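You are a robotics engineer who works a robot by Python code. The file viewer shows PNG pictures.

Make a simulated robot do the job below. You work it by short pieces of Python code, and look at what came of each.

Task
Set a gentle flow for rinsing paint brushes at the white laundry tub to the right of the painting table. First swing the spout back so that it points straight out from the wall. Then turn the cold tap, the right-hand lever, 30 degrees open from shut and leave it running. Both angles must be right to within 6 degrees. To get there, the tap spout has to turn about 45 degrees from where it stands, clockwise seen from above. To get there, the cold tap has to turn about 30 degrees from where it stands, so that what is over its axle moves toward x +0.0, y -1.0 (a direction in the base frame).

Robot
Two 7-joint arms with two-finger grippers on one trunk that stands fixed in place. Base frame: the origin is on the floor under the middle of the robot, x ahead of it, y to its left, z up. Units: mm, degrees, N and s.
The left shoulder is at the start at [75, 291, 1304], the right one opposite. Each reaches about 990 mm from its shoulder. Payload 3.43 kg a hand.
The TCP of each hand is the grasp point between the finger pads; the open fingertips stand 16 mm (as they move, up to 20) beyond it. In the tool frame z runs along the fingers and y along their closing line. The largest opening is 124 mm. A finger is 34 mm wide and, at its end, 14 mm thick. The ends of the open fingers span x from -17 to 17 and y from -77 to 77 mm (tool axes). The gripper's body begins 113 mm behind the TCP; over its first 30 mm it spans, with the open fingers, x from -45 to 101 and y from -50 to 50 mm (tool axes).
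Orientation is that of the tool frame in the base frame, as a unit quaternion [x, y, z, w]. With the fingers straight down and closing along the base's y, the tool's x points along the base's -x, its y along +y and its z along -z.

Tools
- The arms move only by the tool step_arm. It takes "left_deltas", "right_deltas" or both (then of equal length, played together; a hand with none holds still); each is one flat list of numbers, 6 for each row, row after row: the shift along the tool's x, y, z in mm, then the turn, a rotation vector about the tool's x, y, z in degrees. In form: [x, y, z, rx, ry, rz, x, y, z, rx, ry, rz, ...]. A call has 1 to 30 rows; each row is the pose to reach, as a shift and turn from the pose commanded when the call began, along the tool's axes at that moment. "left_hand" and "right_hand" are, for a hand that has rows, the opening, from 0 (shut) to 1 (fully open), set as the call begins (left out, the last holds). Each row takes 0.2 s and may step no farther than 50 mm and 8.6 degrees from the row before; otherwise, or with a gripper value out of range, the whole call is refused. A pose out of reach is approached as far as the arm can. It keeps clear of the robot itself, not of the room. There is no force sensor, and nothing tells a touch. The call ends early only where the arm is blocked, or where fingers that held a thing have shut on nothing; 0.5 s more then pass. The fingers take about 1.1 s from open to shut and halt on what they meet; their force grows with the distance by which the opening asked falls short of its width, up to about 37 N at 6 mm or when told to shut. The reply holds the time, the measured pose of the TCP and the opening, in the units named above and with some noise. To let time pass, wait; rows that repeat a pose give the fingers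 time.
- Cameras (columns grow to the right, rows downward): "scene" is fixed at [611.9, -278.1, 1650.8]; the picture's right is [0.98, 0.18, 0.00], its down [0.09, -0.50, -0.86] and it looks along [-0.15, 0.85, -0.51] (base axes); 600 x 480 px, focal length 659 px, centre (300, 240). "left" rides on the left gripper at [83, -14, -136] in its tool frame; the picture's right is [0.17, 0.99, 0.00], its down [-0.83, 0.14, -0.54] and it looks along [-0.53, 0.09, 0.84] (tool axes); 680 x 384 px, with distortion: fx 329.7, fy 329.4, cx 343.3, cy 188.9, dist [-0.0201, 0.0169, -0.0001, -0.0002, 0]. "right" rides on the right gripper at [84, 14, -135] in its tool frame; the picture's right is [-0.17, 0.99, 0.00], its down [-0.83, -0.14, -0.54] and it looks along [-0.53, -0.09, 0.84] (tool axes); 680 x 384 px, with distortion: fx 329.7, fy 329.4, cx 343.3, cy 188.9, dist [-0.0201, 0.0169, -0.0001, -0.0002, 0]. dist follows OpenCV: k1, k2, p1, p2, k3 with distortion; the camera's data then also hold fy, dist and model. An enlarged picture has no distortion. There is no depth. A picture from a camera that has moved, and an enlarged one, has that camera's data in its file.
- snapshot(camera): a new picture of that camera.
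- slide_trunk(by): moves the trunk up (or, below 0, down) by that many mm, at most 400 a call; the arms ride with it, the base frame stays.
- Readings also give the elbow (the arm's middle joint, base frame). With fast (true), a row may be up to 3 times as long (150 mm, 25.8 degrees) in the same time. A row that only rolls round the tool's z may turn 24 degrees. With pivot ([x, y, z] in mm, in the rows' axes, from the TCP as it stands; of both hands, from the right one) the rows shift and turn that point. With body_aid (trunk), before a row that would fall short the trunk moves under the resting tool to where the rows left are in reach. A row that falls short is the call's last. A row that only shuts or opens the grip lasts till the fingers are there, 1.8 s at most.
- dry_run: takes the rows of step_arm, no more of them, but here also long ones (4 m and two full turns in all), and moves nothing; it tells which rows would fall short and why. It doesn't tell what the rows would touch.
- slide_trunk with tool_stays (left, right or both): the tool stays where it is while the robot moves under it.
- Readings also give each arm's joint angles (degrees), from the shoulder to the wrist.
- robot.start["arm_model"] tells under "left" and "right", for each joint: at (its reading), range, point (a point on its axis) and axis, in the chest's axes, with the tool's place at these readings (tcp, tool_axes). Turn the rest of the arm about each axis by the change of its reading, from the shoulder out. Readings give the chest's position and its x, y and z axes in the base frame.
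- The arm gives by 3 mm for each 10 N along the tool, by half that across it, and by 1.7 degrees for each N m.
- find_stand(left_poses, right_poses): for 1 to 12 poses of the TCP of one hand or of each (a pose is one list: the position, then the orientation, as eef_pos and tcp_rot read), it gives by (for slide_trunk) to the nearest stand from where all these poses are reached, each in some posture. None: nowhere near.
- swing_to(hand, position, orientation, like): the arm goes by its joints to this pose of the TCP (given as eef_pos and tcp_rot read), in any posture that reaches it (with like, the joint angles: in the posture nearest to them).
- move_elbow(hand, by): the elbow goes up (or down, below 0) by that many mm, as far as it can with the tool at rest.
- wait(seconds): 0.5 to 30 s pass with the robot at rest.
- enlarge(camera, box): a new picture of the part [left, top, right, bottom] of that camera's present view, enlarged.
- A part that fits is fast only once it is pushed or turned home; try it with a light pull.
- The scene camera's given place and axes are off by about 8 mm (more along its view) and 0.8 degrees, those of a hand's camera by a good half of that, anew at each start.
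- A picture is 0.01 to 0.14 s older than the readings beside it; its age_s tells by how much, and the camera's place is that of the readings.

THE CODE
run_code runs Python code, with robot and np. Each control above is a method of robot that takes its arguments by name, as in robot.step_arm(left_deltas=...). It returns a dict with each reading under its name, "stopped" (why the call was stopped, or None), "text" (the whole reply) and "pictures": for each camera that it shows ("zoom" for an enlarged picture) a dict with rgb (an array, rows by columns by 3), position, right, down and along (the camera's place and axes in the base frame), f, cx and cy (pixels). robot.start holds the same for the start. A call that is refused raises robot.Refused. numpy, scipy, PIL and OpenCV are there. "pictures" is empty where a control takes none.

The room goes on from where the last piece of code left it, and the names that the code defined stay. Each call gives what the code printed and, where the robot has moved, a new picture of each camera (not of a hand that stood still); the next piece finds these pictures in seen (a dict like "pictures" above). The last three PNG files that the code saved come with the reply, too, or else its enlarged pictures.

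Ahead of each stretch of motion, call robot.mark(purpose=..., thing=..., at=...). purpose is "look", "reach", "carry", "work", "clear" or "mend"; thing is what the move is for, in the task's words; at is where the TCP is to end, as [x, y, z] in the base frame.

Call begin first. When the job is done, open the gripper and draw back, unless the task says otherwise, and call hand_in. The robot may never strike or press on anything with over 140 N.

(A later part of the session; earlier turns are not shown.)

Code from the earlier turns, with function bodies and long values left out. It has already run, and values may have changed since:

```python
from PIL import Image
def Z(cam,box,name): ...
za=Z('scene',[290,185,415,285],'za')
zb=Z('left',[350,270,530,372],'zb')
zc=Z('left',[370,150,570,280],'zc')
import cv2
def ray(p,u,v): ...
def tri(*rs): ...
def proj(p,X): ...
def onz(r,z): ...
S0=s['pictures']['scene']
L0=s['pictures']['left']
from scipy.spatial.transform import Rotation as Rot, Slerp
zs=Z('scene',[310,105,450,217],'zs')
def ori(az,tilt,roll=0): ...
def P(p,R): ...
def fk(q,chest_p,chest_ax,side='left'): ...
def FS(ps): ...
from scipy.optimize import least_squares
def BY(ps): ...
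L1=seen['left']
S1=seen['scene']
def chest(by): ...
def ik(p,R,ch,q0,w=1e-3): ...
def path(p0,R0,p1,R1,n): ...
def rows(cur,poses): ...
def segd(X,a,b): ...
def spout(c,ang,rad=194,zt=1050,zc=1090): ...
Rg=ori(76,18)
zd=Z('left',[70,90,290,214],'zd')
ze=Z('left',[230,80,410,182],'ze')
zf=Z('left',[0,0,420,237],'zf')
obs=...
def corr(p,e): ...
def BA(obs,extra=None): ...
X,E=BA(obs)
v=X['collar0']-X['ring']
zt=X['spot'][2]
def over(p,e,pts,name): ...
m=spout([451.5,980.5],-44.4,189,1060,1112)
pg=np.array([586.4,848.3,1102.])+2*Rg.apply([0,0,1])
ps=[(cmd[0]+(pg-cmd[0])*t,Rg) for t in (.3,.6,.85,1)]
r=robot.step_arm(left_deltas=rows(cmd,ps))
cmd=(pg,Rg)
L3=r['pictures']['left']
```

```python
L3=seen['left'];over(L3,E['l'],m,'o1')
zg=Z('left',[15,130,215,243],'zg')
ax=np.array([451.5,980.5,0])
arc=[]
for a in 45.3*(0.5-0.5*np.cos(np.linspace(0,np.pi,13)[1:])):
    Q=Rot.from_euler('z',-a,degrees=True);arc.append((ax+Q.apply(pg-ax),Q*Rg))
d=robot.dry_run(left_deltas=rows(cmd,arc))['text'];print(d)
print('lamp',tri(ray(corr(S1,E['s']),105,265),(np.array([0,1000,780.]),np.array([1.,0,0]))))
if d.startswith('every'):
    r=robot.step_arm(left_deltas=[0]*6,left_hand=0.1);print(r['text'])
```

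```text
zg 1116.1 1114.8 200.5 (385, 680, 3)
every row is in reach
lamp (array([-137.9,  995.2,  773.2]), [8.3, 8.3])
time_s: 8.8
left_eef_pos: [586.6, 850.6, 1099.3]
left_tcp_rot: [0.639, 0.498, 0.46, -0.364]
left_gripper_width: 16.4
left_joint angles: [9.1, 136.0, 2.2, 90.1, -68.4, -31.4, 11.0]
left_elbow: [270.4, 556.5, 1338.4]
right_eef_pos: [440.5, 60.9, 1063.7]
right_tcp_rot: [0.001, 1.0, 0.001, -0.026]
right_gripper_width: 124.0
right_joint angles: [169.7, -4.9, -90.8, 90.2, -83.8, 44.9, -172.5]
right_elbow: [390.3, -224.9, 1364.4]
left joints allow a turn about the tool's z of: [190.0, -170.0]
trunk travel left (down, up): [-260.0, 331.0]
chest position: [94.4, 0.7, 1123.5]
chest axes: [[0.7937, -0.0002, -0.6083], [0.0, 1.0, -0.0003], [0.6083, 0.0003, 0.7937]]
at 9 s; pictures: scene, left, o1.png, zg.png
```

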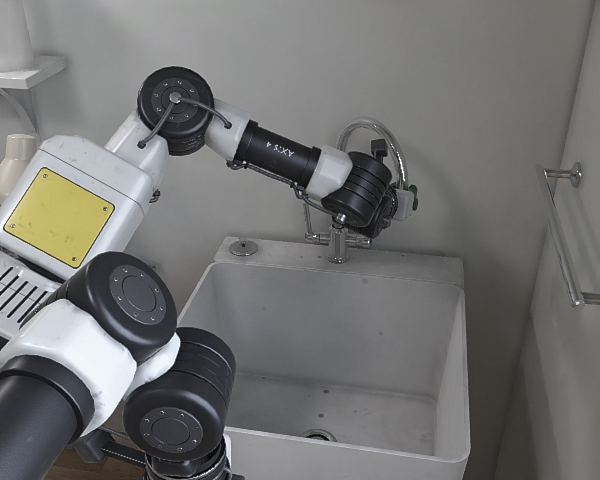

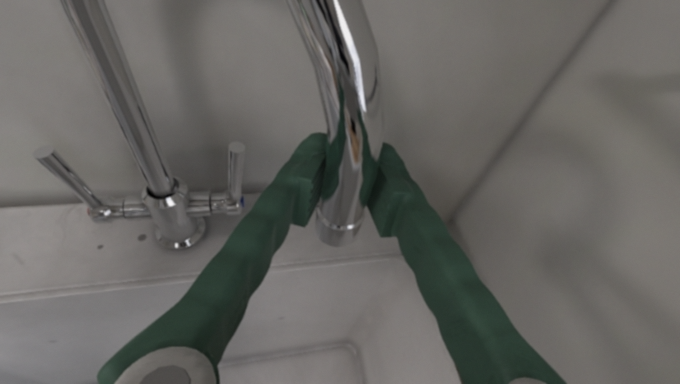

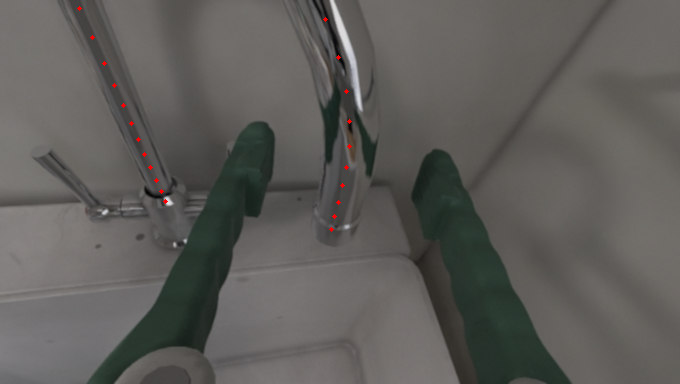

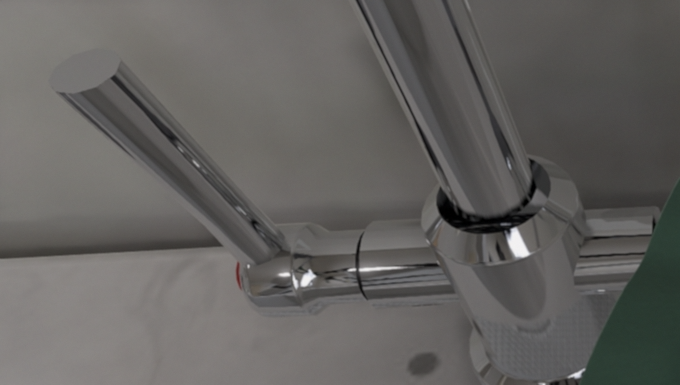

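```python
L4=seen['left']
zi=Z('left',[90,135,300,254],'zi')
robot.mark(purpose='work',thing='tap spout',at=[float(v) for v in arc[-1][0]])
r=robot.step_arm(left_deltas=rows(cmd,arc));print(r['text'],r['stopped']);cmd=arc[-1];print(cmd[0],cmd[1].as_quat().round(3).tolist())
```

```text
zi 1059.8 818.9 174.2 (385, 680, 3)
time_s: 11.6
left_eef_pos: [456.3, 792.4, 1099.9]
left_tcp_rot: [0.783, 0.212, 0.564, -0.154]
left_gripper_width: 16.1
left_joint angles: [81.6, 137.0, -63.9, 122.2, -3.6, -17.4, -59.2]
left_elbow: [-62.3, 576.2, 1305.8]
right_eef_pos: [442.6, 59.8, 1063.5]
right_tcp_rot: [0.001, 1.0, 0.001, -0.026]
right_gripper_width: 124.0
right_joint angles: [169.7, -4.9, -90.8, 90.2, -83.8, 44.9, -172.5]
right_elbow: [390.3, -224.9, 1364.4]
left joints allow a turn about the tool's z of: [120.0, -240.0]
trunk travel left (down, up): [-260.0, 331.0]
chest position: [93.7, 1.2, 1122.7]
chest axes: [[0.7933, -0.0004, -0.6088], [0.0, 1.0, -0.0007], [0.6088, 0.0006, 0.7933]] None
[ 454.1  792.6 1101.4] [0.78, 0.214, 0.567, -0.156]
at 12 s; pictures: scene, left, zi.png
```

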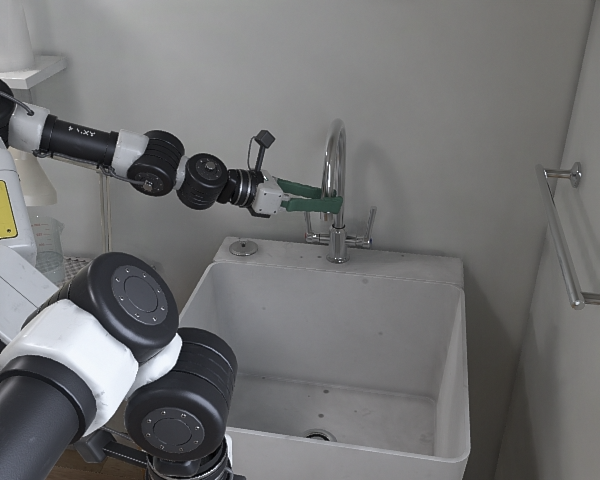

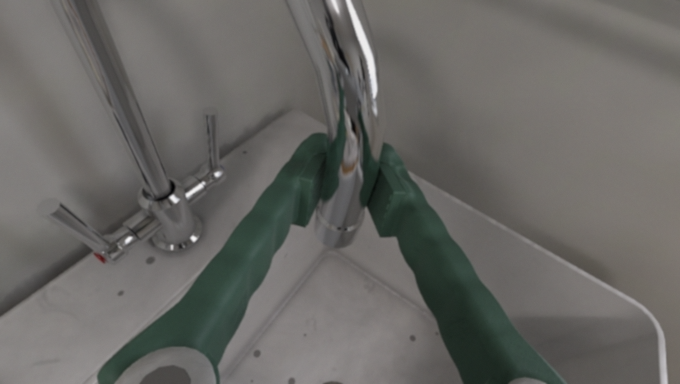

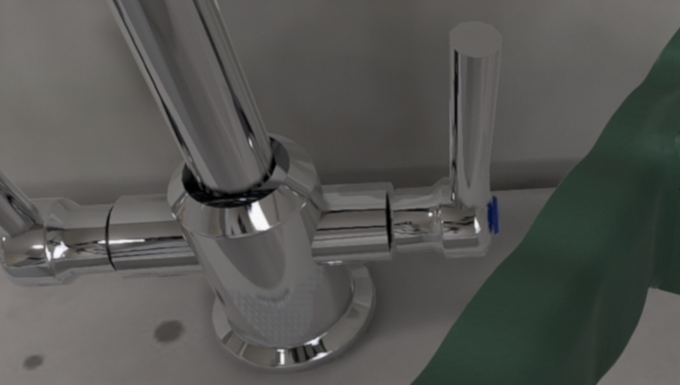

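```python
L5=seen['left']
zj=Z('left',[30,100,330,300],'zj')
zk=Z('left',[130,95,310,225],'zk')
zm=Z('scene',[290,185,415,285],'zm')
```

```text
zj 630.8 653.4 170.9 (385, 680, 3)
zk 970.0 704.2 277.9 (385, 680, 3)
zm 3165.1 48.0 264.0 (480, 600, 3)
at 12 s; pictures: zj.png, zk.png, zm.png
```

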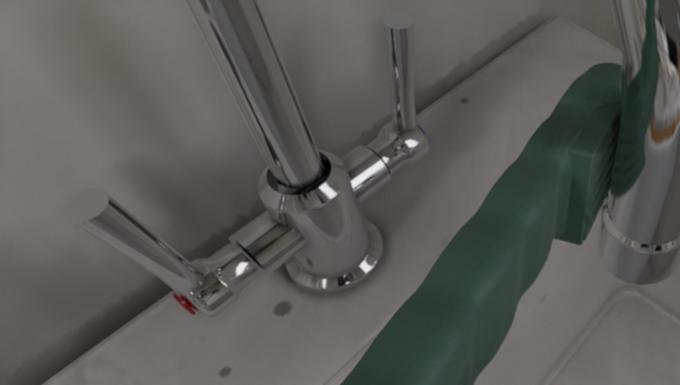

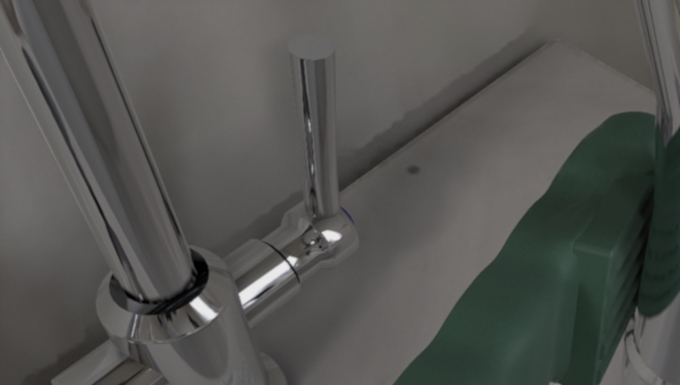

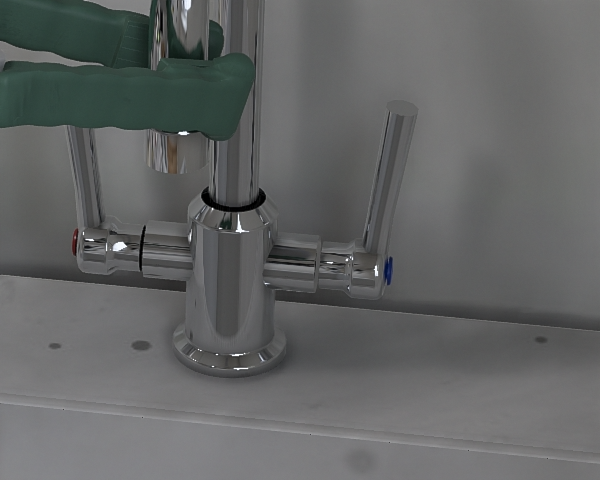

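```python
obs['ltop0']+=[('l',zi,475.5,39),('l',zk,312,47)]
obs['htop']+=[('l',zg,86,71),('l',zj,87,205)]
obs['red']+=[('l',zj,184,303),('l',zg,242,276)]
obs['spot']+=[('l',zj,282,309),('l',zi,169,331)]
obs['spot2']+=[('l',zk,413,170)]
obs['spot3']+=[('l',zj,225,372),('l',zi,33,362)]
obs['ring']=[('s',za,233.5,197),('l',zd,346.5,162),('l',zi,235,171),('l',zj,298,172)]
obs['base']=[('s',za,230,347),('l',zi,293,311),('l',zj,334,254)]
obs['blue']=[('s',za,389,271),('l',zi,493,215)]
obs['collar1']=[('s',zm,181,118),('l',zj,648,222)]
X,E=BA(obs)
for k in('collar0','collar1'):
    v=X[k]-X['ring'];print(np.hypot(*v[:2]),np.degrees(np.arctan2(v[1],v[0])))
h=np.array([515.5,981,909.5])
mm=np.array([h+(X['ltop0']-h)*t for t in np.linspace(0,1,8)]+[[x,981,909.5] for x in np.linspace(377,527,16)])
over(zi,E['l'],mm,'o1');over(zj,E['l'],mm,'o2');over(zc,E['l'],mm,'o3')
```

```text
{'s': array([-5.87,  1.41, -7.31,  0.22, -0.53,  0.06]), 'l': array([-0.81,  0.88,  1.88, -0.33,  0.14, -0.17])} 25.548037850163617
collar0 [ 585.5  847.9 1077.5] [2.1, 3.7, 1.9]
ltop0 [526.  980.1 995.5] [0.3, 2.2, 1.5, 0.9, 1.2]
hub [514.9 982.1 905.7] [0.1, 0.2]
htop [376.3 980.6 994.4] [1.3, 5.1, 0.9, 3.1, 1.5]
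red [377.1 978.5 911.5] [0.3, 0.9, 4.5, 1.2, 3.0, 1.1]
spot [409.6 974.8 859.4] [0.4, 1.0, 1.7, 0.5, 0.9]
spot2 [ 595.7 1015.   858.8] [0.6, 1.1, 2.0, 1.4]
spot3 [369.7 966.3 860.1] [0.3, 1.6, 0.8, 0.7]
ring [450.8 980.1 941.5] [0.6, 1.3, 0.7, 1.4]
base [450.7 980.1 860.2] [1.3, 3.6, 1.7]
drain [445.6 706.5 565.4] [4.4, 0.7, 2.0]
plugtop [231.1 980.3 875.3] [0.8, 1.4, 0.7]
b1 [444.5 871.7 551.8] [0.3, 0.4, 0.4]
b2 [445.9 792.6 549.7] [0.1, 0.6, 0.4]
blue [524.  981.6 908.6] [0.2, 0.3]
collar1 [ 452.1  789.7 1080.6] [3.2, 4.1]
188.77175725774268 -44.47062564144992
190.3869267750896 -89.589660767289
at 12 s; pictures: o1.png, o2.png, o3.png
```

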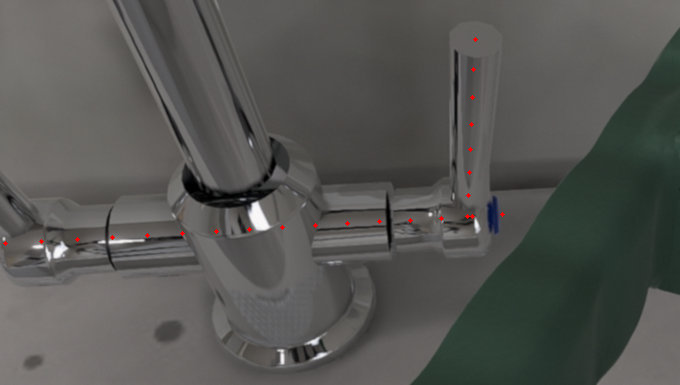

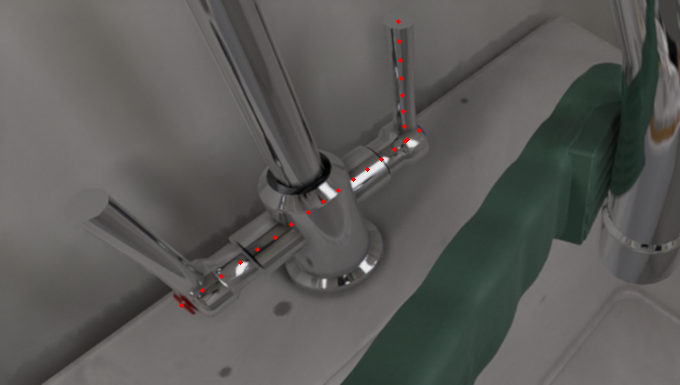

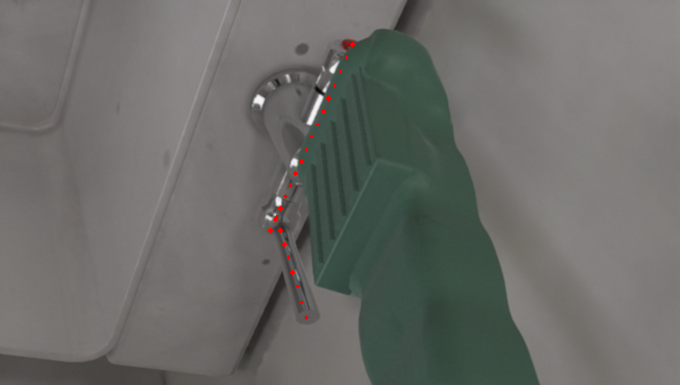

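```python
from scipy.interpolate import PchipInterpolator as PC
hub=np.array([515.,980.3,909.]);top=np.array([526,980.2,995.3]);ld=(top-hub)/np.linalg.norm(top-hub)
def lever_ori(az,t):
    z=ori(az,t).apply([0,0,1]);y=np.cross(z,ld);y/=np.linalg.norm(y)
    return Rot.from_matrix(np.stack([np.cross(y,z),y,z],1))
Rl=lever_ori(96,19);roll=np.degrees((ori(96,19).inv()*Rl).as_rotvec())[2];print(roll)
pl=hub+ld*69+2*Rl.apply([0,0,1]);pre=pl-70*Rl.apply([0,0,1]);print(pl,pre)
W=np.array([[*cmd[0],30.7,18,0],[452,790,1060,30.7,18,0],[456,787,1018,36,18,0],[500,795,1005,66,18,roll*.5],[535,845,1003,90,19,roll*.9],[*pre,96,19,roll]])
tt=[0,2,4,9,13,16]
go=[(w[:3],ori(*w[3:])) for w in PC(tt,W)(np.arange(1,17))]
turn=[]
for a in 30.5*(0.5-0.5*np.cos(np.linspace(0,np.pi,11)[1:])):
    Q=Rot.from_euler('x',a,degrees=True);turn.append((hub+Q.apply(pl-hub),Q*Rl))
SP=spout([451,980.2],-89.6,190,1060,1112)
def clear(p,R,w):
    L=R.inv().apply(SP-p);o=[]
    for lo,hi in (([-17,w/2,-60],[17,w/2+20,20]),([-17,-w/2-20,-60],[17,-w/2,20]),([-17,-55,-113],[17,55,-60]),([-45,-55,-200],[45,55,-113]),([0,-35,-185],[115,15,-113])):
        o.append(np.linalg.norm(L-np.clip(L,lo,hi),axis=1).min()-12)
    return np.array(o)
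q=np.array(r['left_joint angles']);ch=(r['chest position'],r['chest axes'])
for p,R in go+[(pl,Rl)]+turn[2::3]+turn[-1:]:
    q,e=ik(p,R,ch,q);pts=fk(q,*ch)[2]
    print(p,q,round(e,1),clear(p,R,56).round(),[round(np.linalg.norm(SP-pts[i],axis=1).min()-12) for i in (4,5)])
print(robot.dry_run(left_deltas=rows(cmd,go+[(pl,Rl)]+turn))['text'])
```

```text
7.66656768669743
[523.5 982.1 976.8] [530.4 916.3 999.6]
[ 452.4  791.3 1080.8] [ 82.6 135.7 -67.  123.3  -1.4 -19.9 -61.3] 0.0 [15. 17. 39. 85. 82.] [295, 223]
[ 452.  790. 1060.] [ 83.5 134.1 -70.4 123.9   1.2 -21.8 -64. ] 0.0 [16. 16. 40. 83. 77.] [293, 222]
[ 453.3  788.2 1035.1] [ 83.8 131.6 -73.3 125.1   3.2 -26.7 -65.8] 0.0 [19. 15. 40. 82. 69.] [288, 221]
[ 456.  787. 1018.] [ 83.  129.  -73.5 126.4   2.5 -33.7 -64.9] 0.0 [28. 20. 39. 81. 64.] [280, 220]
[ 461.1  787.4 1013.4] [ 81.2 126.8 -69.8 127.4  -2.7 -40.9 -60.3] 0.0 [32. 21. 36. 77. 60.] [269, 216]
[ 469.4  788.4 1010.1] [ 78.5 122.9 -62.6 127.7 -14.9 -49.3 -50.9] 0.0 [38. 18. 32. 71. 54.] [251, 211]
[ 479.6  790.1 1007.7] [ 71.3 117.3 -49.  126.5 -37.  -56.6 -33.1] 0.0 [46. 15. 27. 65. 48.] [231, 206]
[ 490.3  792.3 1006. ] [ 57.3 108.7 -27.1 122.9 -68.3 -60.5 -10. ] 0.0 [55. 14. 23. 60. 44.] [221, 202]
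[ 500.  795. 1005.] [ 25.5 115.3  -2.9 118.5 -81.2 -56.3  13.5] 0.0 [65. 13. 20. 57. 43.] [231, 201]
[ 510.4  801.3 1004.4] [ 11.3 124.    3.5 112.7 -84.  -48.7  25.3] 0.0 [75. 12. 16. 52. 43.] [242, 199]
[ 521.9  813.1 1003.9] [  3.  130.1   6.1 104.7 -84.  -40.5  29.1] 0.0 [86. 15. 12. 46. 45.] [248, 195]
[ 531.2  828.4 1003.6] [ -2.9 133.1   8.4  95.9 -84.  -34.3  28.4] 0.0 [97. 22. 16. 41. 49.] [248, 191]
[ 535.  845. 1003.] [ -6.7 134.3   9.5  88.7 -83.5 -30.8  26.2] 0.0 [103.  29.  21.  37.  51.] [243, 183]
[ 534.8  864.5 1002.1] [ -9.1 134.2  10.   82.9 -82.4 -29.2  23.2] 0.0 [108.  37.  23.  30.  49.] [230, 171]
[ 533.7  888.8 1000.9] [-11.3 133.2  10.7  76.7 -80.6 -28.5  19. ] 0.0 [117.  51.  25.  26.  46.] [212, 155]
[530.4 916.3 999.6] [-12.8 131.5  11.1  71.3 -77.7 -28.8  14. ] 0.0 [101.  41.  29.  26.  46.] [188, 134]
[523.5 982.1 976.8] [-18.4 129.    8.7  59.9 -66.2 -26.3   5.1] 0.0 [86. 11. 46. 26. 48.] [132, 91]
[523.5 974.7 976.6] [-21.6 130.3   8.4  62.  -68.8 -32.   12.1] 0.0 [85. 11. 57. 27. 47.] [147, 101]
[523.5 958.8 973.3] [-32.7 135.6   6.3  60.8 -75.8 -38.2  29.3] 0.0 [85. 11. 76. 42. 49.] [183, 139]
[523.5 948.2 968.8] [-43.3 139.8   4.7  54.8 -81.3 -38.6  40. ] 0.0 [85. 14. 85. 65. 49.] [218, 173]
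[523.5 947.4 968.3] [-44.2 140.1   4.8  54.1 -81.7 -38.7  40.6] 0.0 [85. 15. 85. 66. 49.] [221, 176]
every row is in reach
at 12 s; pictures: scene
```

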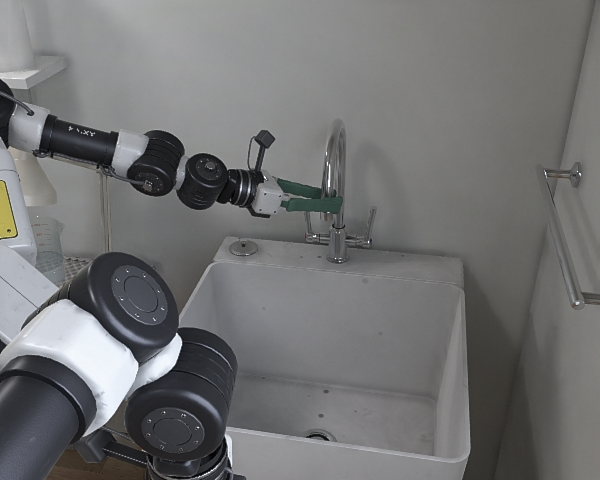

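```python
W[2,2]=1012;W[3,:3]=[502,791,995];W[4,:3]=[537,842,995]
go=[(w[:3],ori(*w[3:])) for w in PC(tt,W)(np.arange(1,17))]
print(np.array([clear(p,R,50) for p,R in go]).min(1))
d=robot.dry_run(left_deltas=rows(cmd,go+[(pl,Rl)]+turn))['text'];print(d)
if d.startswith('every'):
    robot.mark(purpose='clear',thing='tap spout',at=[float(v) for v in cmd[0]])
    r=robot.step_arm(left_deltas=[0]*6,left_hand=0.42);print(r['left_gripper_width'],r['left_eef_pos'])
    robot.mark(purpose='reach',thing='cold tap',at=[float(v) for v in pre])
    r=robot.step_arm(left_deltas=rows(cmd,go));print(r['text'],r['stopped']);cmd=go[-1];print(cmd[0])
```

```text
[12.1 13.  12.7 22.8 24.8 24.7 24.4 24.3 23.4 23.7 22.1 23.9 26.4 26.4 27.  25.6]
every row is in reach
52.0 [454.2, 791.9, 1100.0]
time_s: 17.1
left_eef_pos: [532.3, 914.7, 997.6]
left_tcp_rot: [0.586, 0.566, 0.355, -0.459]
left_gripper_width: 52.0
left_joint angles: [-12.6, 136.4, 2.4, 72.7, -72.8, -22.1, 17.5]
left_elbow: [347.5, 554.4, 1265.1]
right_eef_pos: [440.4, 58.9, 1063.3]
right_tcp_rot: [0.001, 1.0, 0.001, -0.026]
right_gripper_width: 124.0
right_joint angles: [169.7, -4.9, -90.7, 90.2, -83.9, 44.9, -172.5]
right_elbow: [390.3, -224.9, 1364.4]
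left joints allow a turn about the tool's z of: [200.0, -160.0]
trunk travel left (down, up): [-260.0, 331.0]
chest position: [94.8, 0.0, 1122.1]
chest axes: [[0.7934, 0.0002, -0.6088], [0.0, 1.0, 0.0003], [0.6088, -0.0002, 0.7934]] None
[530.4 916.3 999.6]
at 17 s; pictures: scene, left
```

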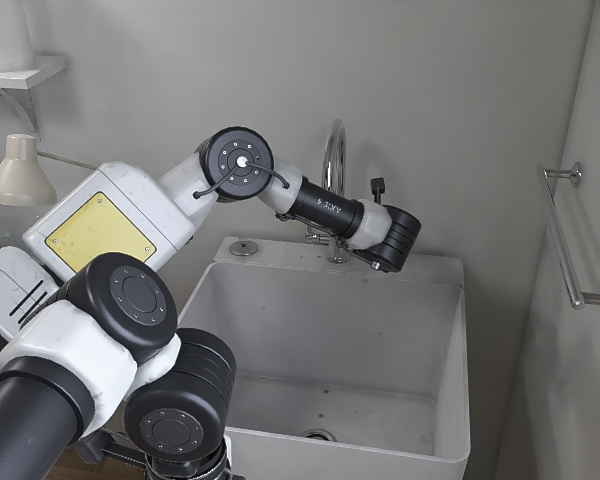

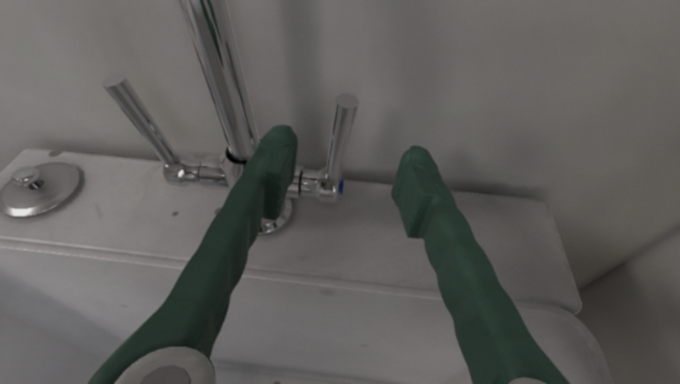

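```python
L6=seen['left']
zn=Z('left',[225,85,445,210],'zn')
mm=np.array([hub+(top-hub)*t for t in np.linspace(0,1,8)]+[[x,980.3,909] for x in np.linspace(377,525,16)])
over(zn,E['l'],mm,'o1');over(L6,E['l'],np.r_[mm,SP,[X['htop']]],'o2')
```

```text
zn 1010.9 365.4 319.9 (385, 680, 3)
at 17 s; pictures: zn.png, o1.png, o2.png
```

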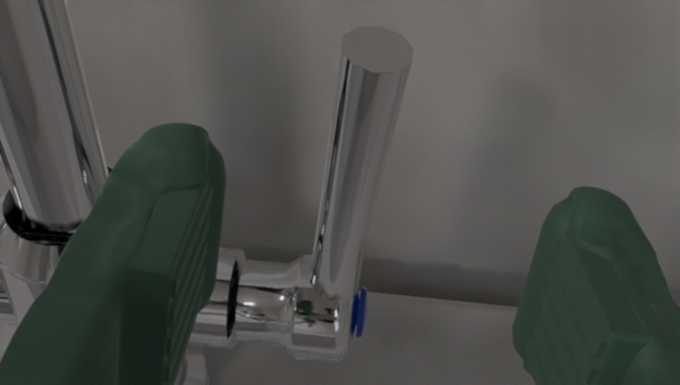

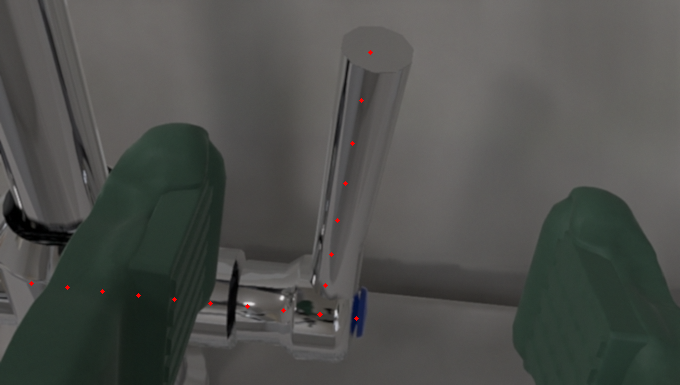

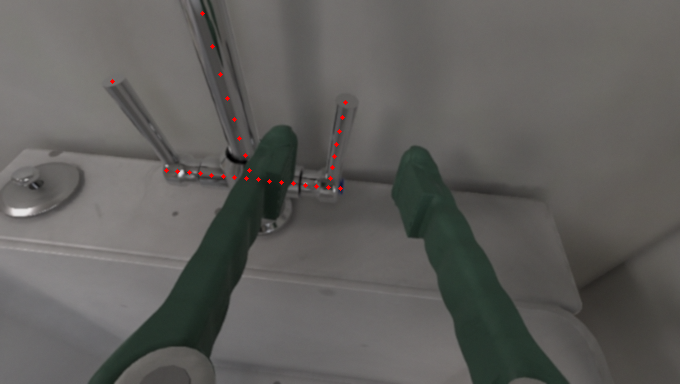

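```python
dl=np.array([0.3,0.8,1.0]);pl2=pl+dl;hub2=hub+dl
ps=[(cmd[0]+(pl2-cmd[0])*t,Rl) for t in (.3,.6,.85,1)]
robot.mark(purpose='reach',thing='cold tap',at=[float(v) for v in pl2])
r=robot.step_arm(left_deltas=rows(cmd,ps),left_hand=0.3);print(r['left_eef_pos'],r['left_tcp_rot'],r['stopped']);cmd=(pl2,Rl)
if not r['stopped'] and np.linalg.norm(r['left_eef_pos']-pl2)<5:
    r=robot.step_arm(left_deltas=[0]*6,left_hand=0.0);print(r['text'])
print(pl2,Rl.as_quat().round(3).tolist())
```

```text
[522.4, 982.9, 976.5] [0.586, 0.566, 0.355, -0.459] None
time_s: 19.3
left_eef_pos: [522.6, 984.7, 975.1]
left_tcp_rot: [0.586, 0.565, 0.356, -0.459]
left_gripper_width: 6.9
left_joint angles: [-18.7, 132.7, 0.5, 60.7, -62.8, -20.1, 9.3]
left_elbow: [342.3, 572.9, 1224.6]
right_eef_pos: [440.2, 59.3, 1063.3]
right_tcp_rot: [0.001, 1.0, 0.001, -0.026]
right_gripper_width: 124.0
right_joint angles: [169.7, -4.9, -90.7, 90.2, -83.9, 44.9, -172.5]
right_elbow: [390.3, -224.9, 1364.4]
left joints allow a turn about the tool's z of: [200.0, -190.0]
trunk travel left (down, up): [-260.0, 331.0]
chest position: [94.6, 0.5, 1122.1]
chest axes: [[0.7935, -0.0001, -0.6086], [0.0, 1.0, -0.0002], [0.6086, 0.0002, 0.7935]]
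[523.8 982.9 977.8] [0.584, 0.567, 0.359, -0.457]
at 19 s; pictures: scene, left
```

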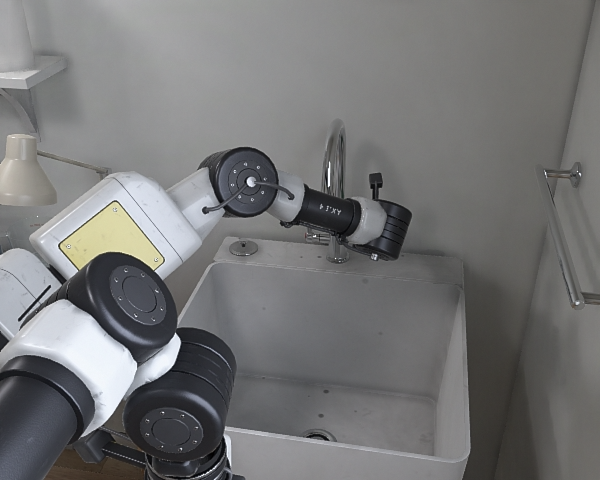

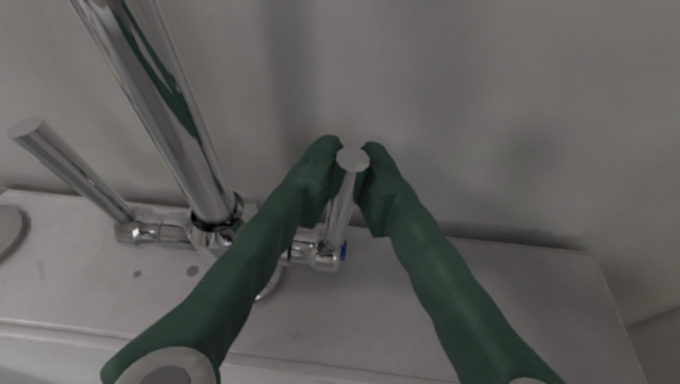

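```python
L7=seen['left'];zo=Z('left',[220,130,480,277],'zo')
turn=[]
for a in 30.5*(0.5-0.5*np.cos(np.linspace(0,np.pi,11)[1:])):
    Q=Rot.from_euler('x',a,degrees=True);turn.append((hub2+Q.apply(pl2-hub2),Q*Rl))
d=robot.dry_run(left_deltas=rows(cmd,turn))['text'];print(d)
if d.startswith('every'):
    robot.mark(purpose='work',thing='cold tap',at=[float(v) for v in turn[-1][0]])
    r=robot.step_arm(left_deltas=rows(cmd,turn));print(r['text'],r['stopped']);cmd=turn[-1];print(cmd[0],cmd[1].as_quat().round(3).tolist())
```

```text
zo 859.0 322.3 154.1 (385, 680, 3)
every row is in reach
time_s: 21.6
left_eef_pos: [523.1, 951.5, 967.5]
left_tcp_rot: [-0.444, -0.452, -0.495, 0.595]
left_gripper_width: 6.4
left_joint angles: [-44.3, 140.6, 2.7, 54.1, -80.5, -37.2, 40.9]
left_elbow: [408.7, 533.2, 1123.0]
right_eef_pos: [440.0, 59.6, 1063.4]
right_tcp_rot: [0.001, 1.0, 0.001, -0.026]
right_gripper_width: 124.0
right_joint angles: [169.7, -4.9, -90.7, 90.2, -83.9, 44.9, -172.5]
right_elbow: [390.3, -224.9, 1364.4]
left joints allow a turn about the tool's z of: [220.0, -130.0]
trunk travel left (down, up): [-260.0, 331.0]
chest position: [94.1, 1.5, 1121.8]
chest axes: [[0.7936, -0.0002, -0.6084], [-0.0001, 1.0, -0.0004], [0.6084, 0.0004, 0.7936]] None
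[523.8 948.2 969.3] [0.443, 0.453, 0.495, -0.594]
at 22 s; pictures: scene, left, zo.png
```

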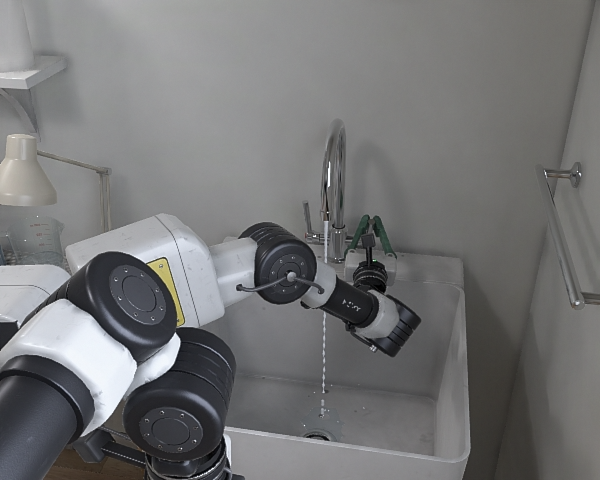

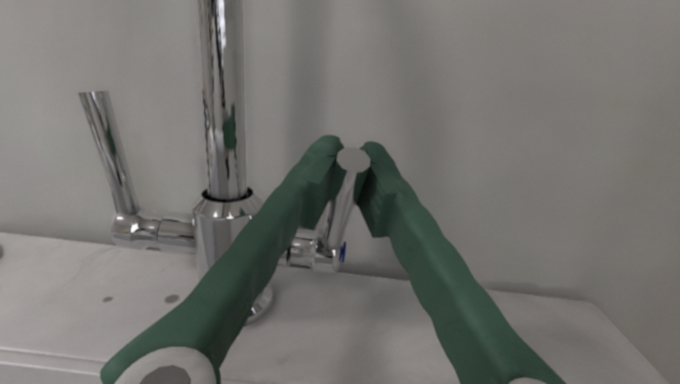

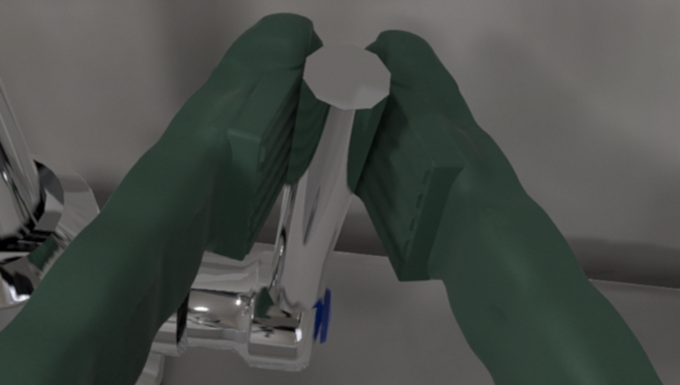

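```python
L8=seen['left'];zp=Z('left',[220,130,480,277],'zp')
def onx(rr,x): o,d=rr;return o+d*(x-o[0])/d[0]
def lever_angle(p,e,u,v):
    A=np.arange(-10,60,.1);pts=np.array([hub+Rot.from_euler('x',a,degrees=True).apply(top-hub) for a in A])
    er=np.linalg.norm(proj(corr(p,e),pts)-[u,v],axis=1);return round(A[er.argmin()],1),round(er.min(),1)
print('pre',lever_angle(zn,E['l'],377,49),'gripped',lever_angle(L7,E['l'],352.5,159),'now',lever_angle(L8,E['l'],353.5,159.5))
print('hand turned',np.degrees((Rot.from_quat(r['left_tcp_rot'])*Rot.from_quat([0.586,0.565,0.356,-0.459]).inv()).as_rotvec()))
Rend=ori(88,10);p1=cmd[0]-45*cmd[1].apply([0,0,1]);pend=np.array([570,800,1040.])
pos=PC([0,2,7],np.array([cmd[0],p1,pend]))(np.arange(1,8))
sl=Slerp([0,1],Rot.concatenate([cmd[1],Rend]))
back=[(p,sl(t)) for p,t in zip(pos,[0,0,.15,.38,.62,.85,1])]
for p,R in back: print(p,clear(p,R,45))
print(robot.dry_run(left_deltas=rows(cmd,back))['text'])
```

```text
zp 859.0 322.3 154.1 (385, 680, 3)
pre (np.float64(-0.9), np.float64(6.5)) gripped (np.float64(0.3), np.float64(0.3)) now (np.float64(28.4), np.float64(2.6))
hand turned [30.6 -0.4 -0.2]
[525.4 926.1 962.3] [85.6 34.3 92.9 68.1 49.1]
[528.3 904.3 960.5] [96.7 54.2 90.7 71.  55.6]
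[532.7 883.  963.9] [112.9  75.1  80.9  68.3  61. ]
[539.2 861.8 973.9] [123.8  73.8  66.7  64.1  66.9]
[547.7 840.9 990.1] [118.3  61.8  53.3  66.3  76.9]
[ 558.   820.3 1012.3] [118.9  56.3  49.3  79.   87.9]
[ 570.  800. 1040.] [127.8  62.8  63.5  97.2 106.6]
left hand would fall short: row 2, 3, 4, 5, 6, 7 (row 2: joint 2, 5 at its end (1 is at the shoulder); short by 8.0 mm and 0.0 degrees; another posture of the arm reaches the last pose; with body_aid the robot looks for a place from which the rows are in reach)
at 26 s; pictures: scene, zp.png
```

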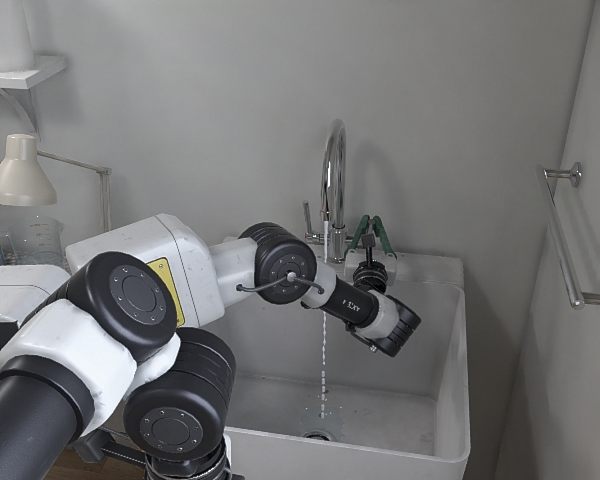

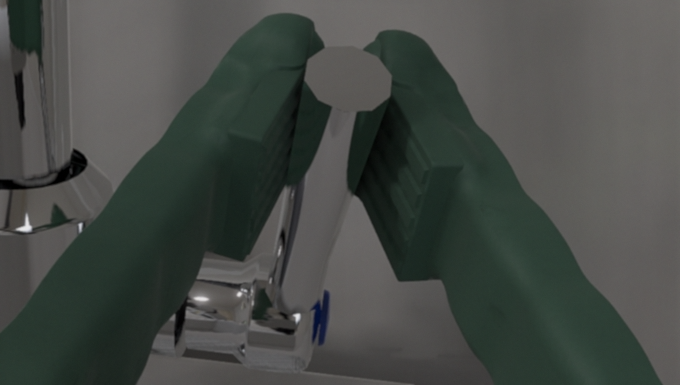

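```python
Rend=ori(82,15);p1=cmd[0]+np.array([2,-38,20]);pend=np.array([565,820,1060.])
pos=PC([0,2,6],np.array([cmd[0],p1,pend]))(np.arange(1,7))
sl=Slerp([0,1],Rot.concatenate([cmd[1],Rend]))
back=[(p,sl(t)) for p,t in zip(pos,[.12,.3,.5,.7,.87,1])]
for p,R in back: print(p,clear(p,R,45))
d=robot.dry_run(left_deltas=rows(cmd,back))['text'];print(d)
if d.startswith('every') and min(clear(p,R,45).min() for p,R in back)>18:
    robot.mark(purpose='clear',thing='cold tap',at=[float(v) for v in pend])
    r=robot.step_arm(left_deltas=[0]*6,left_hand=0.36);print(r['left_gripper_width'],r['left_eef_pos'])
    r=robot.step_arm(left_deltas=rows(cmd,back));print(r['text'],r['stopped']);cmd=back[-1]
```

```text
[524.4 929.9 978.1] [84.8 30.9 72.3 47.6 42.5]
[525.8 910.2 989.3] [94.9 47.3 49.5 26.5 35.4]
[ 529.9  889.3 1003.1] [102.5  52.4  28.2  14.7  33.3]
[ 538.4  867.4 1019.5] [96.5 36.9 16.9 24.9 40.8]
[ 550.4  844.3 1038.5] [102.7  38.   25.   41.3  55.2]
[ 565.  820. 1060.] [117.9  52.9  41.3  63.2  77.9]
every row is in reach
at 26 s; pictures: scene
```

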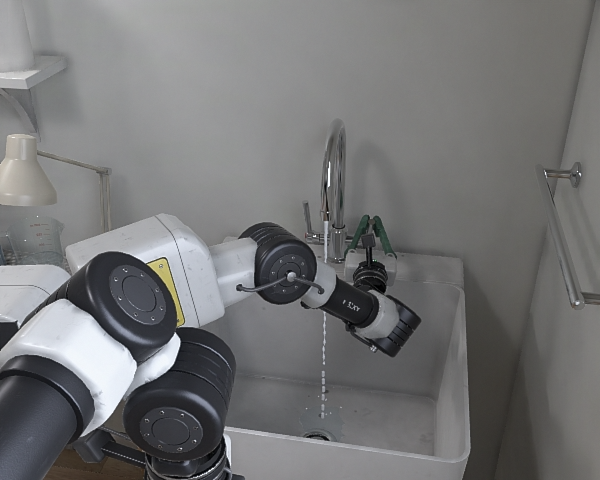

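```python
SP=np.r_[spout([451,980.2],-89.6,190,1060,1112),[[452,790,z] for z in range(850,1060,10)]]
best=None
for az,t in ((88,15),(86,18),(84,20),(82,20)):
    Rend=ori(az,t);pend=np.array([580,820,1060.])
    pos=[cmd[0]+[1,-18,8],cmd[0]+[6,-40,20],[545,886,1002],[560,863,1019],[572,840,1039],pend]
    sl=Slerp([0,1],Rot.concatenate([cmd[1],Rend]))
    back=[(np.array(p,float),sl(t_)) for p,t_ in zip(pos,[.12,.3,.5,.7,.87,1])]
    c=min(clear(p,R,45).min() for p,R in back);d=robot.dry_run(left_deltas=rows(cmd,back))['text'];print(az,t,round(c),d)
    if d.startswith('every') and c>22: best=back;break
if best:
    robot.mark(purpose='clear',thing='cold tap',at=[float(v) for v in pend])
    r=robot.step_arm(left_deltas=[0]*6,left_hand=0.36);print(r['left_gripper_width'],r['left_eef_pos'])
    r=robot.step_arm(left_deltas=rows(cmd,best));print(r['text'],r['stopped']);cmd=best[-1]
```

```text
88 15 15 every row is in reach
86 18 14 every row is in reach
84 20 13 every row is in reach
82 20 12 every row is in reach
at 26 s; pictures: scene
```

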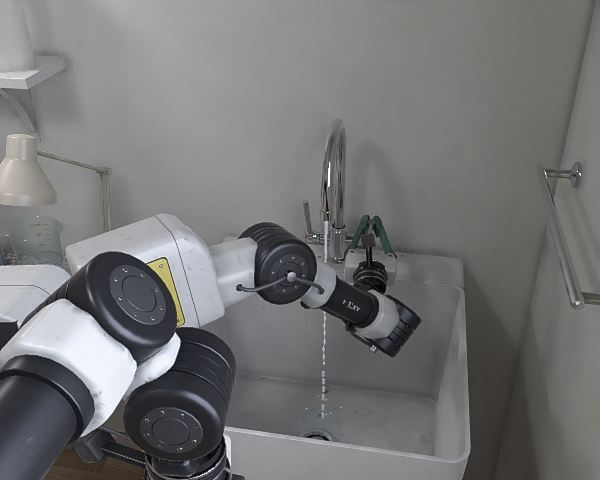

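```python
Rend=ori(89,15)
sl=Slerp([0,1],Rot.concatenate([cmd[1],Rend]))
back=[(np.array(p,float),sl(t_)) for p,t_ in zip(pos,[.1,.27,.48,.69,.87,1])]
SP=np.array([[452,790,z] for z in range(850,1060,5)],float);cw=[round(clear(p,R,45).min()+9) for p,R in back]
SP=spout([451,980.2],-89.6,190,1060,1112);cs=[round(clear(p,R,45).min()) for p,R in back]
d=robot.dry_run(left_deltas=rows(cmd,back))['text'];print(cw,cs,d)
if d.startswith('every') and min(cw+cs)>20:
    robot.mark(purpose='clear',thing='cold tap',at=[float(v) for v in pend])
    r=robot.step_arm(left_deltas=[0]*6,left_hand=0.36);print(r['left_gripper_width'],r['left_eef_pos'])
    r=robot.step_arm(left_deltas=rows(cmd,back));print(r['text'],r['stopped']);cmd=back[-1]
```

```text
[24, 25, 39, 51, 63, 75] [31, 34, 38, 45, 53, 64] every row is in reach
45.0 [525.2, 946.9, 968.4]
time_s: 29.0
left_eef_pos: [580.5, 819.2, 1057.7]
left_tcp_rot: [0.571, 0.555, 0.43, -0.427]
left_gripper_width: 45.0
left_joint angles: [-7.4, 143.1, 8.6, 84.4, -83.1, -25.5, 31.2]
left_elbow: [351.4, 518.0, 1307.5]
right_eef_pos: [440.7, 59.5, 1063.0]
right_tcp_rot: [0.001, 1.0, 0.001, -0.026]
right_gripper_width: 124.0
right_joint angles: [169.7, -4.9, -90.7, 90.2, -83.9, 44.9, -172.5]
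right_elbow: [390.3, -224.9, 1364.4]
left joints allow a turn about the tool's z of: [200.0, -140.0]
trunk travel left (down, up): [-260.0, 331.0]
chest position: [95.3, 0.2, 1122.1]
chest axes: [[0.7932, -0.0002, -0.609], [0.0, 1.0, -0.0004], [0.609, 0.0003, 0.7932]] None
at 29 s; pictures: scene, left
```

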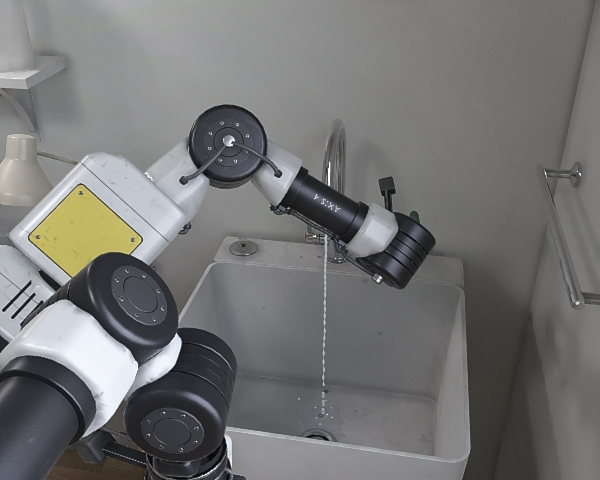

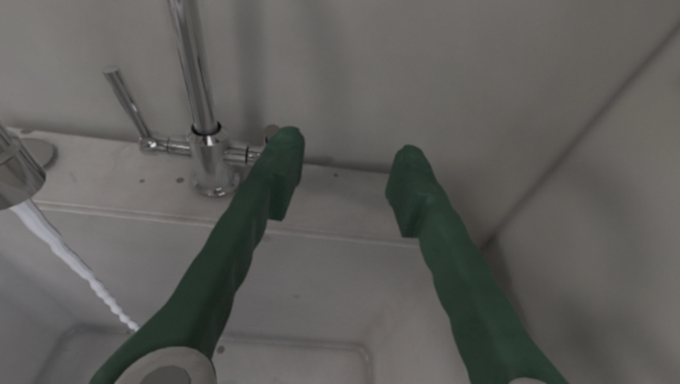

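```python
L9=seen['left']
Rend=ori(66,20);pend=np.array([550,700,1120.])
sl=Slerp([0,1],Rot.concatenate([cmd[1],Rend]))
back=[(np.array(p,float),sl(t_)) for p,t_ in zip([[580,792,1072],[575,758,1089],[563,725,1106],pend],[.27,.55,.8,1])]
cs=[round(clear(p,R,124).min()) for p,R in back]
d=robot.dry_run(left_deltas=rows(cmd,back))['text'];print(cs,d)
if d.startswith('every') and min(cs)>20:
    robot.mark(purpose='clear',thing='cold tap',at=[float(v) for v in pend])
    r=robot.step_arm(left_deltas=rows(cmd,back),left_hand=1.0);print(r['text'],r['stopped']);cmd=back[-1]
    zq=Z('left',[80,60,340,207],'zq')
    zr=Z('scene',[260,105,440,285],'zr')
```

```text
[32, 33, 32, 36] every row is in reach
time_s: 30.3
left_eef_pos: [549.4, 697.8, 1117.2]
left_tcp_rot: [0.691, 0.443, 0.478, -0.311]
left_gripper_width: 123.8
left_joint angles: [21.3, 142.5, 6.5, 120.1, -80.1, -28.7, 28.3]
left_elbow: [227.5, 520.9, 1396.9]
right_eef_pos: [440.2, 59.0, 1063.3]
right_tcp_rot: [0.001, 1.0, 0.001, -0.026]
right_gripper_width: 124.0
right_joint angles: [169.8, -4.9, -90.7, 90.1, -83.9, 45.0, -172.5]
right_elbow: [394.3, -223.2, 1363.7]
left joints allow a turn about the tool's z of: [200.0, -140.0]
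trunk travel left (down, up): [-260.0, 331.0]
chest position: [95.0, -0.3, 1121.7]
chest axes: [[0.7932, 0.0001, -0.609], [0.0, 1.0, 0.0001], [0.609, -0.0001, 0.7932]] None
zq 857.6 688.5 337.3 (385, 680, 3)
zr 1758.4 166.7 360.0 (480, 600, 3)
at 30 s; pictures: scene, left, zq.png, zr.png
```

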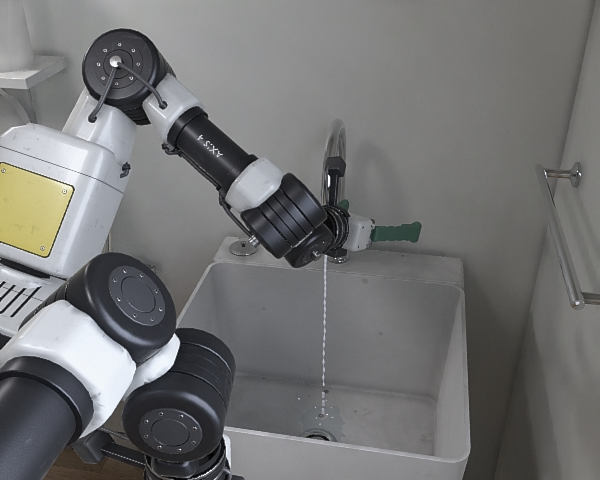

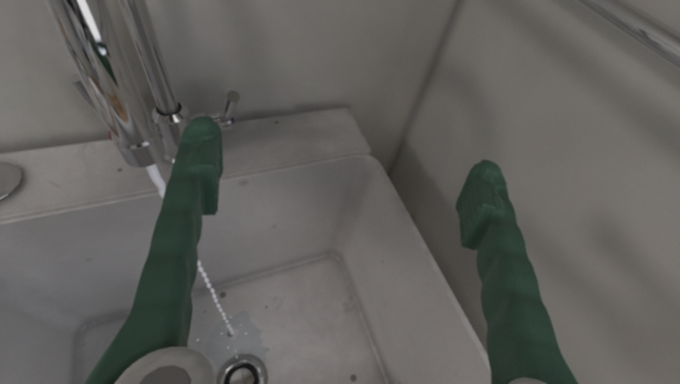

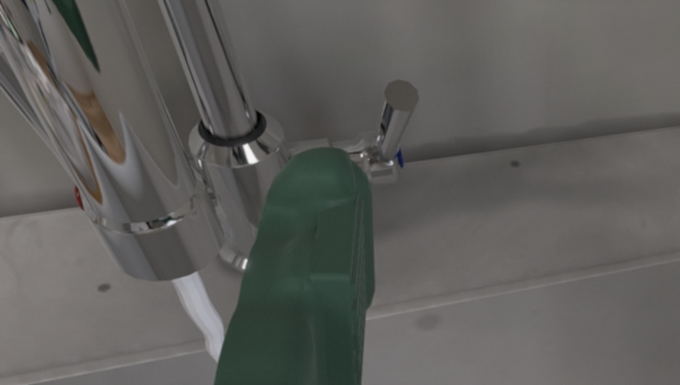

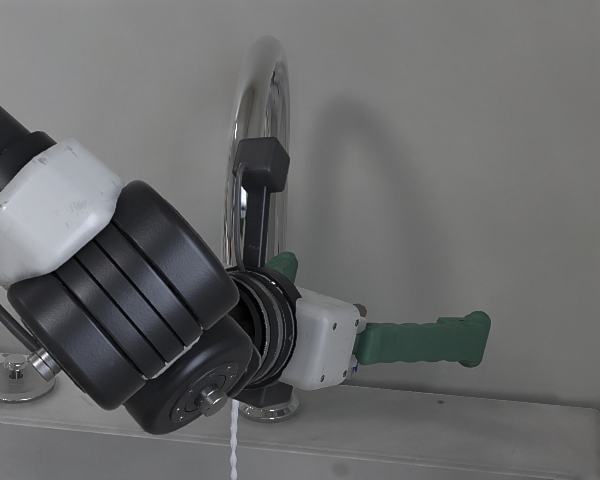

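```python
print('check',proj(corr(zq,E['l']),[X['blue'],X['spot2'],X['ring']]))
print('lever',lever_angle(zq,E['l'],401.5,95),lever_angle(zr,E['s'],359,310))
c=onz(ray(corr(zq,E['l']),143,193),1078.5);v=c-X['ring'];print(c,np.hypot(*v[:2]),np.degrees(np.arctan2(v[1],v[0])))
print('hot top',proj(corr(L9,E['l']),X['htop']))
mm=np.array([hub+Rot.from_euler('x',a,degrees=True).apply(top-hub) for a in (0,24,30,36)])
over(zq,E['l'],np.r_[mm,spout([451,980.2],-90,190,1060,1112)],'o1')
```

```text
check [[396.8 156.4]
 [514.  164.7]
 [230.5 127.1]]
lever (np.float64(29.9), np.float64(2.0)) (np.float64(29.7), np.float64(1.1))
[ 451.6  793.7 1078.5] 186.40724310823109 -89.7432552279223
hot top [[109.7  67.8]]
at 30 s; pictures: o1.png
```

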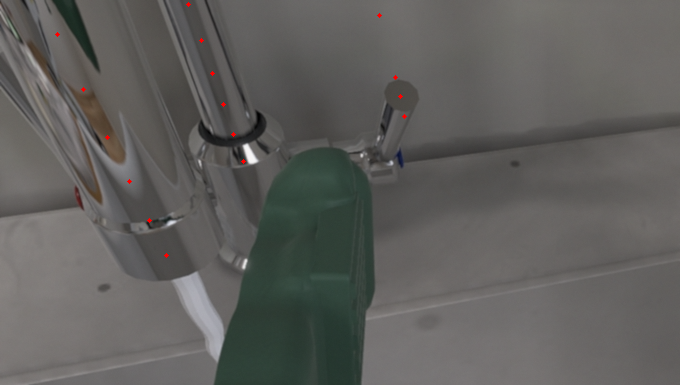

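Request:
hand_in()

```text
Handed in.
```

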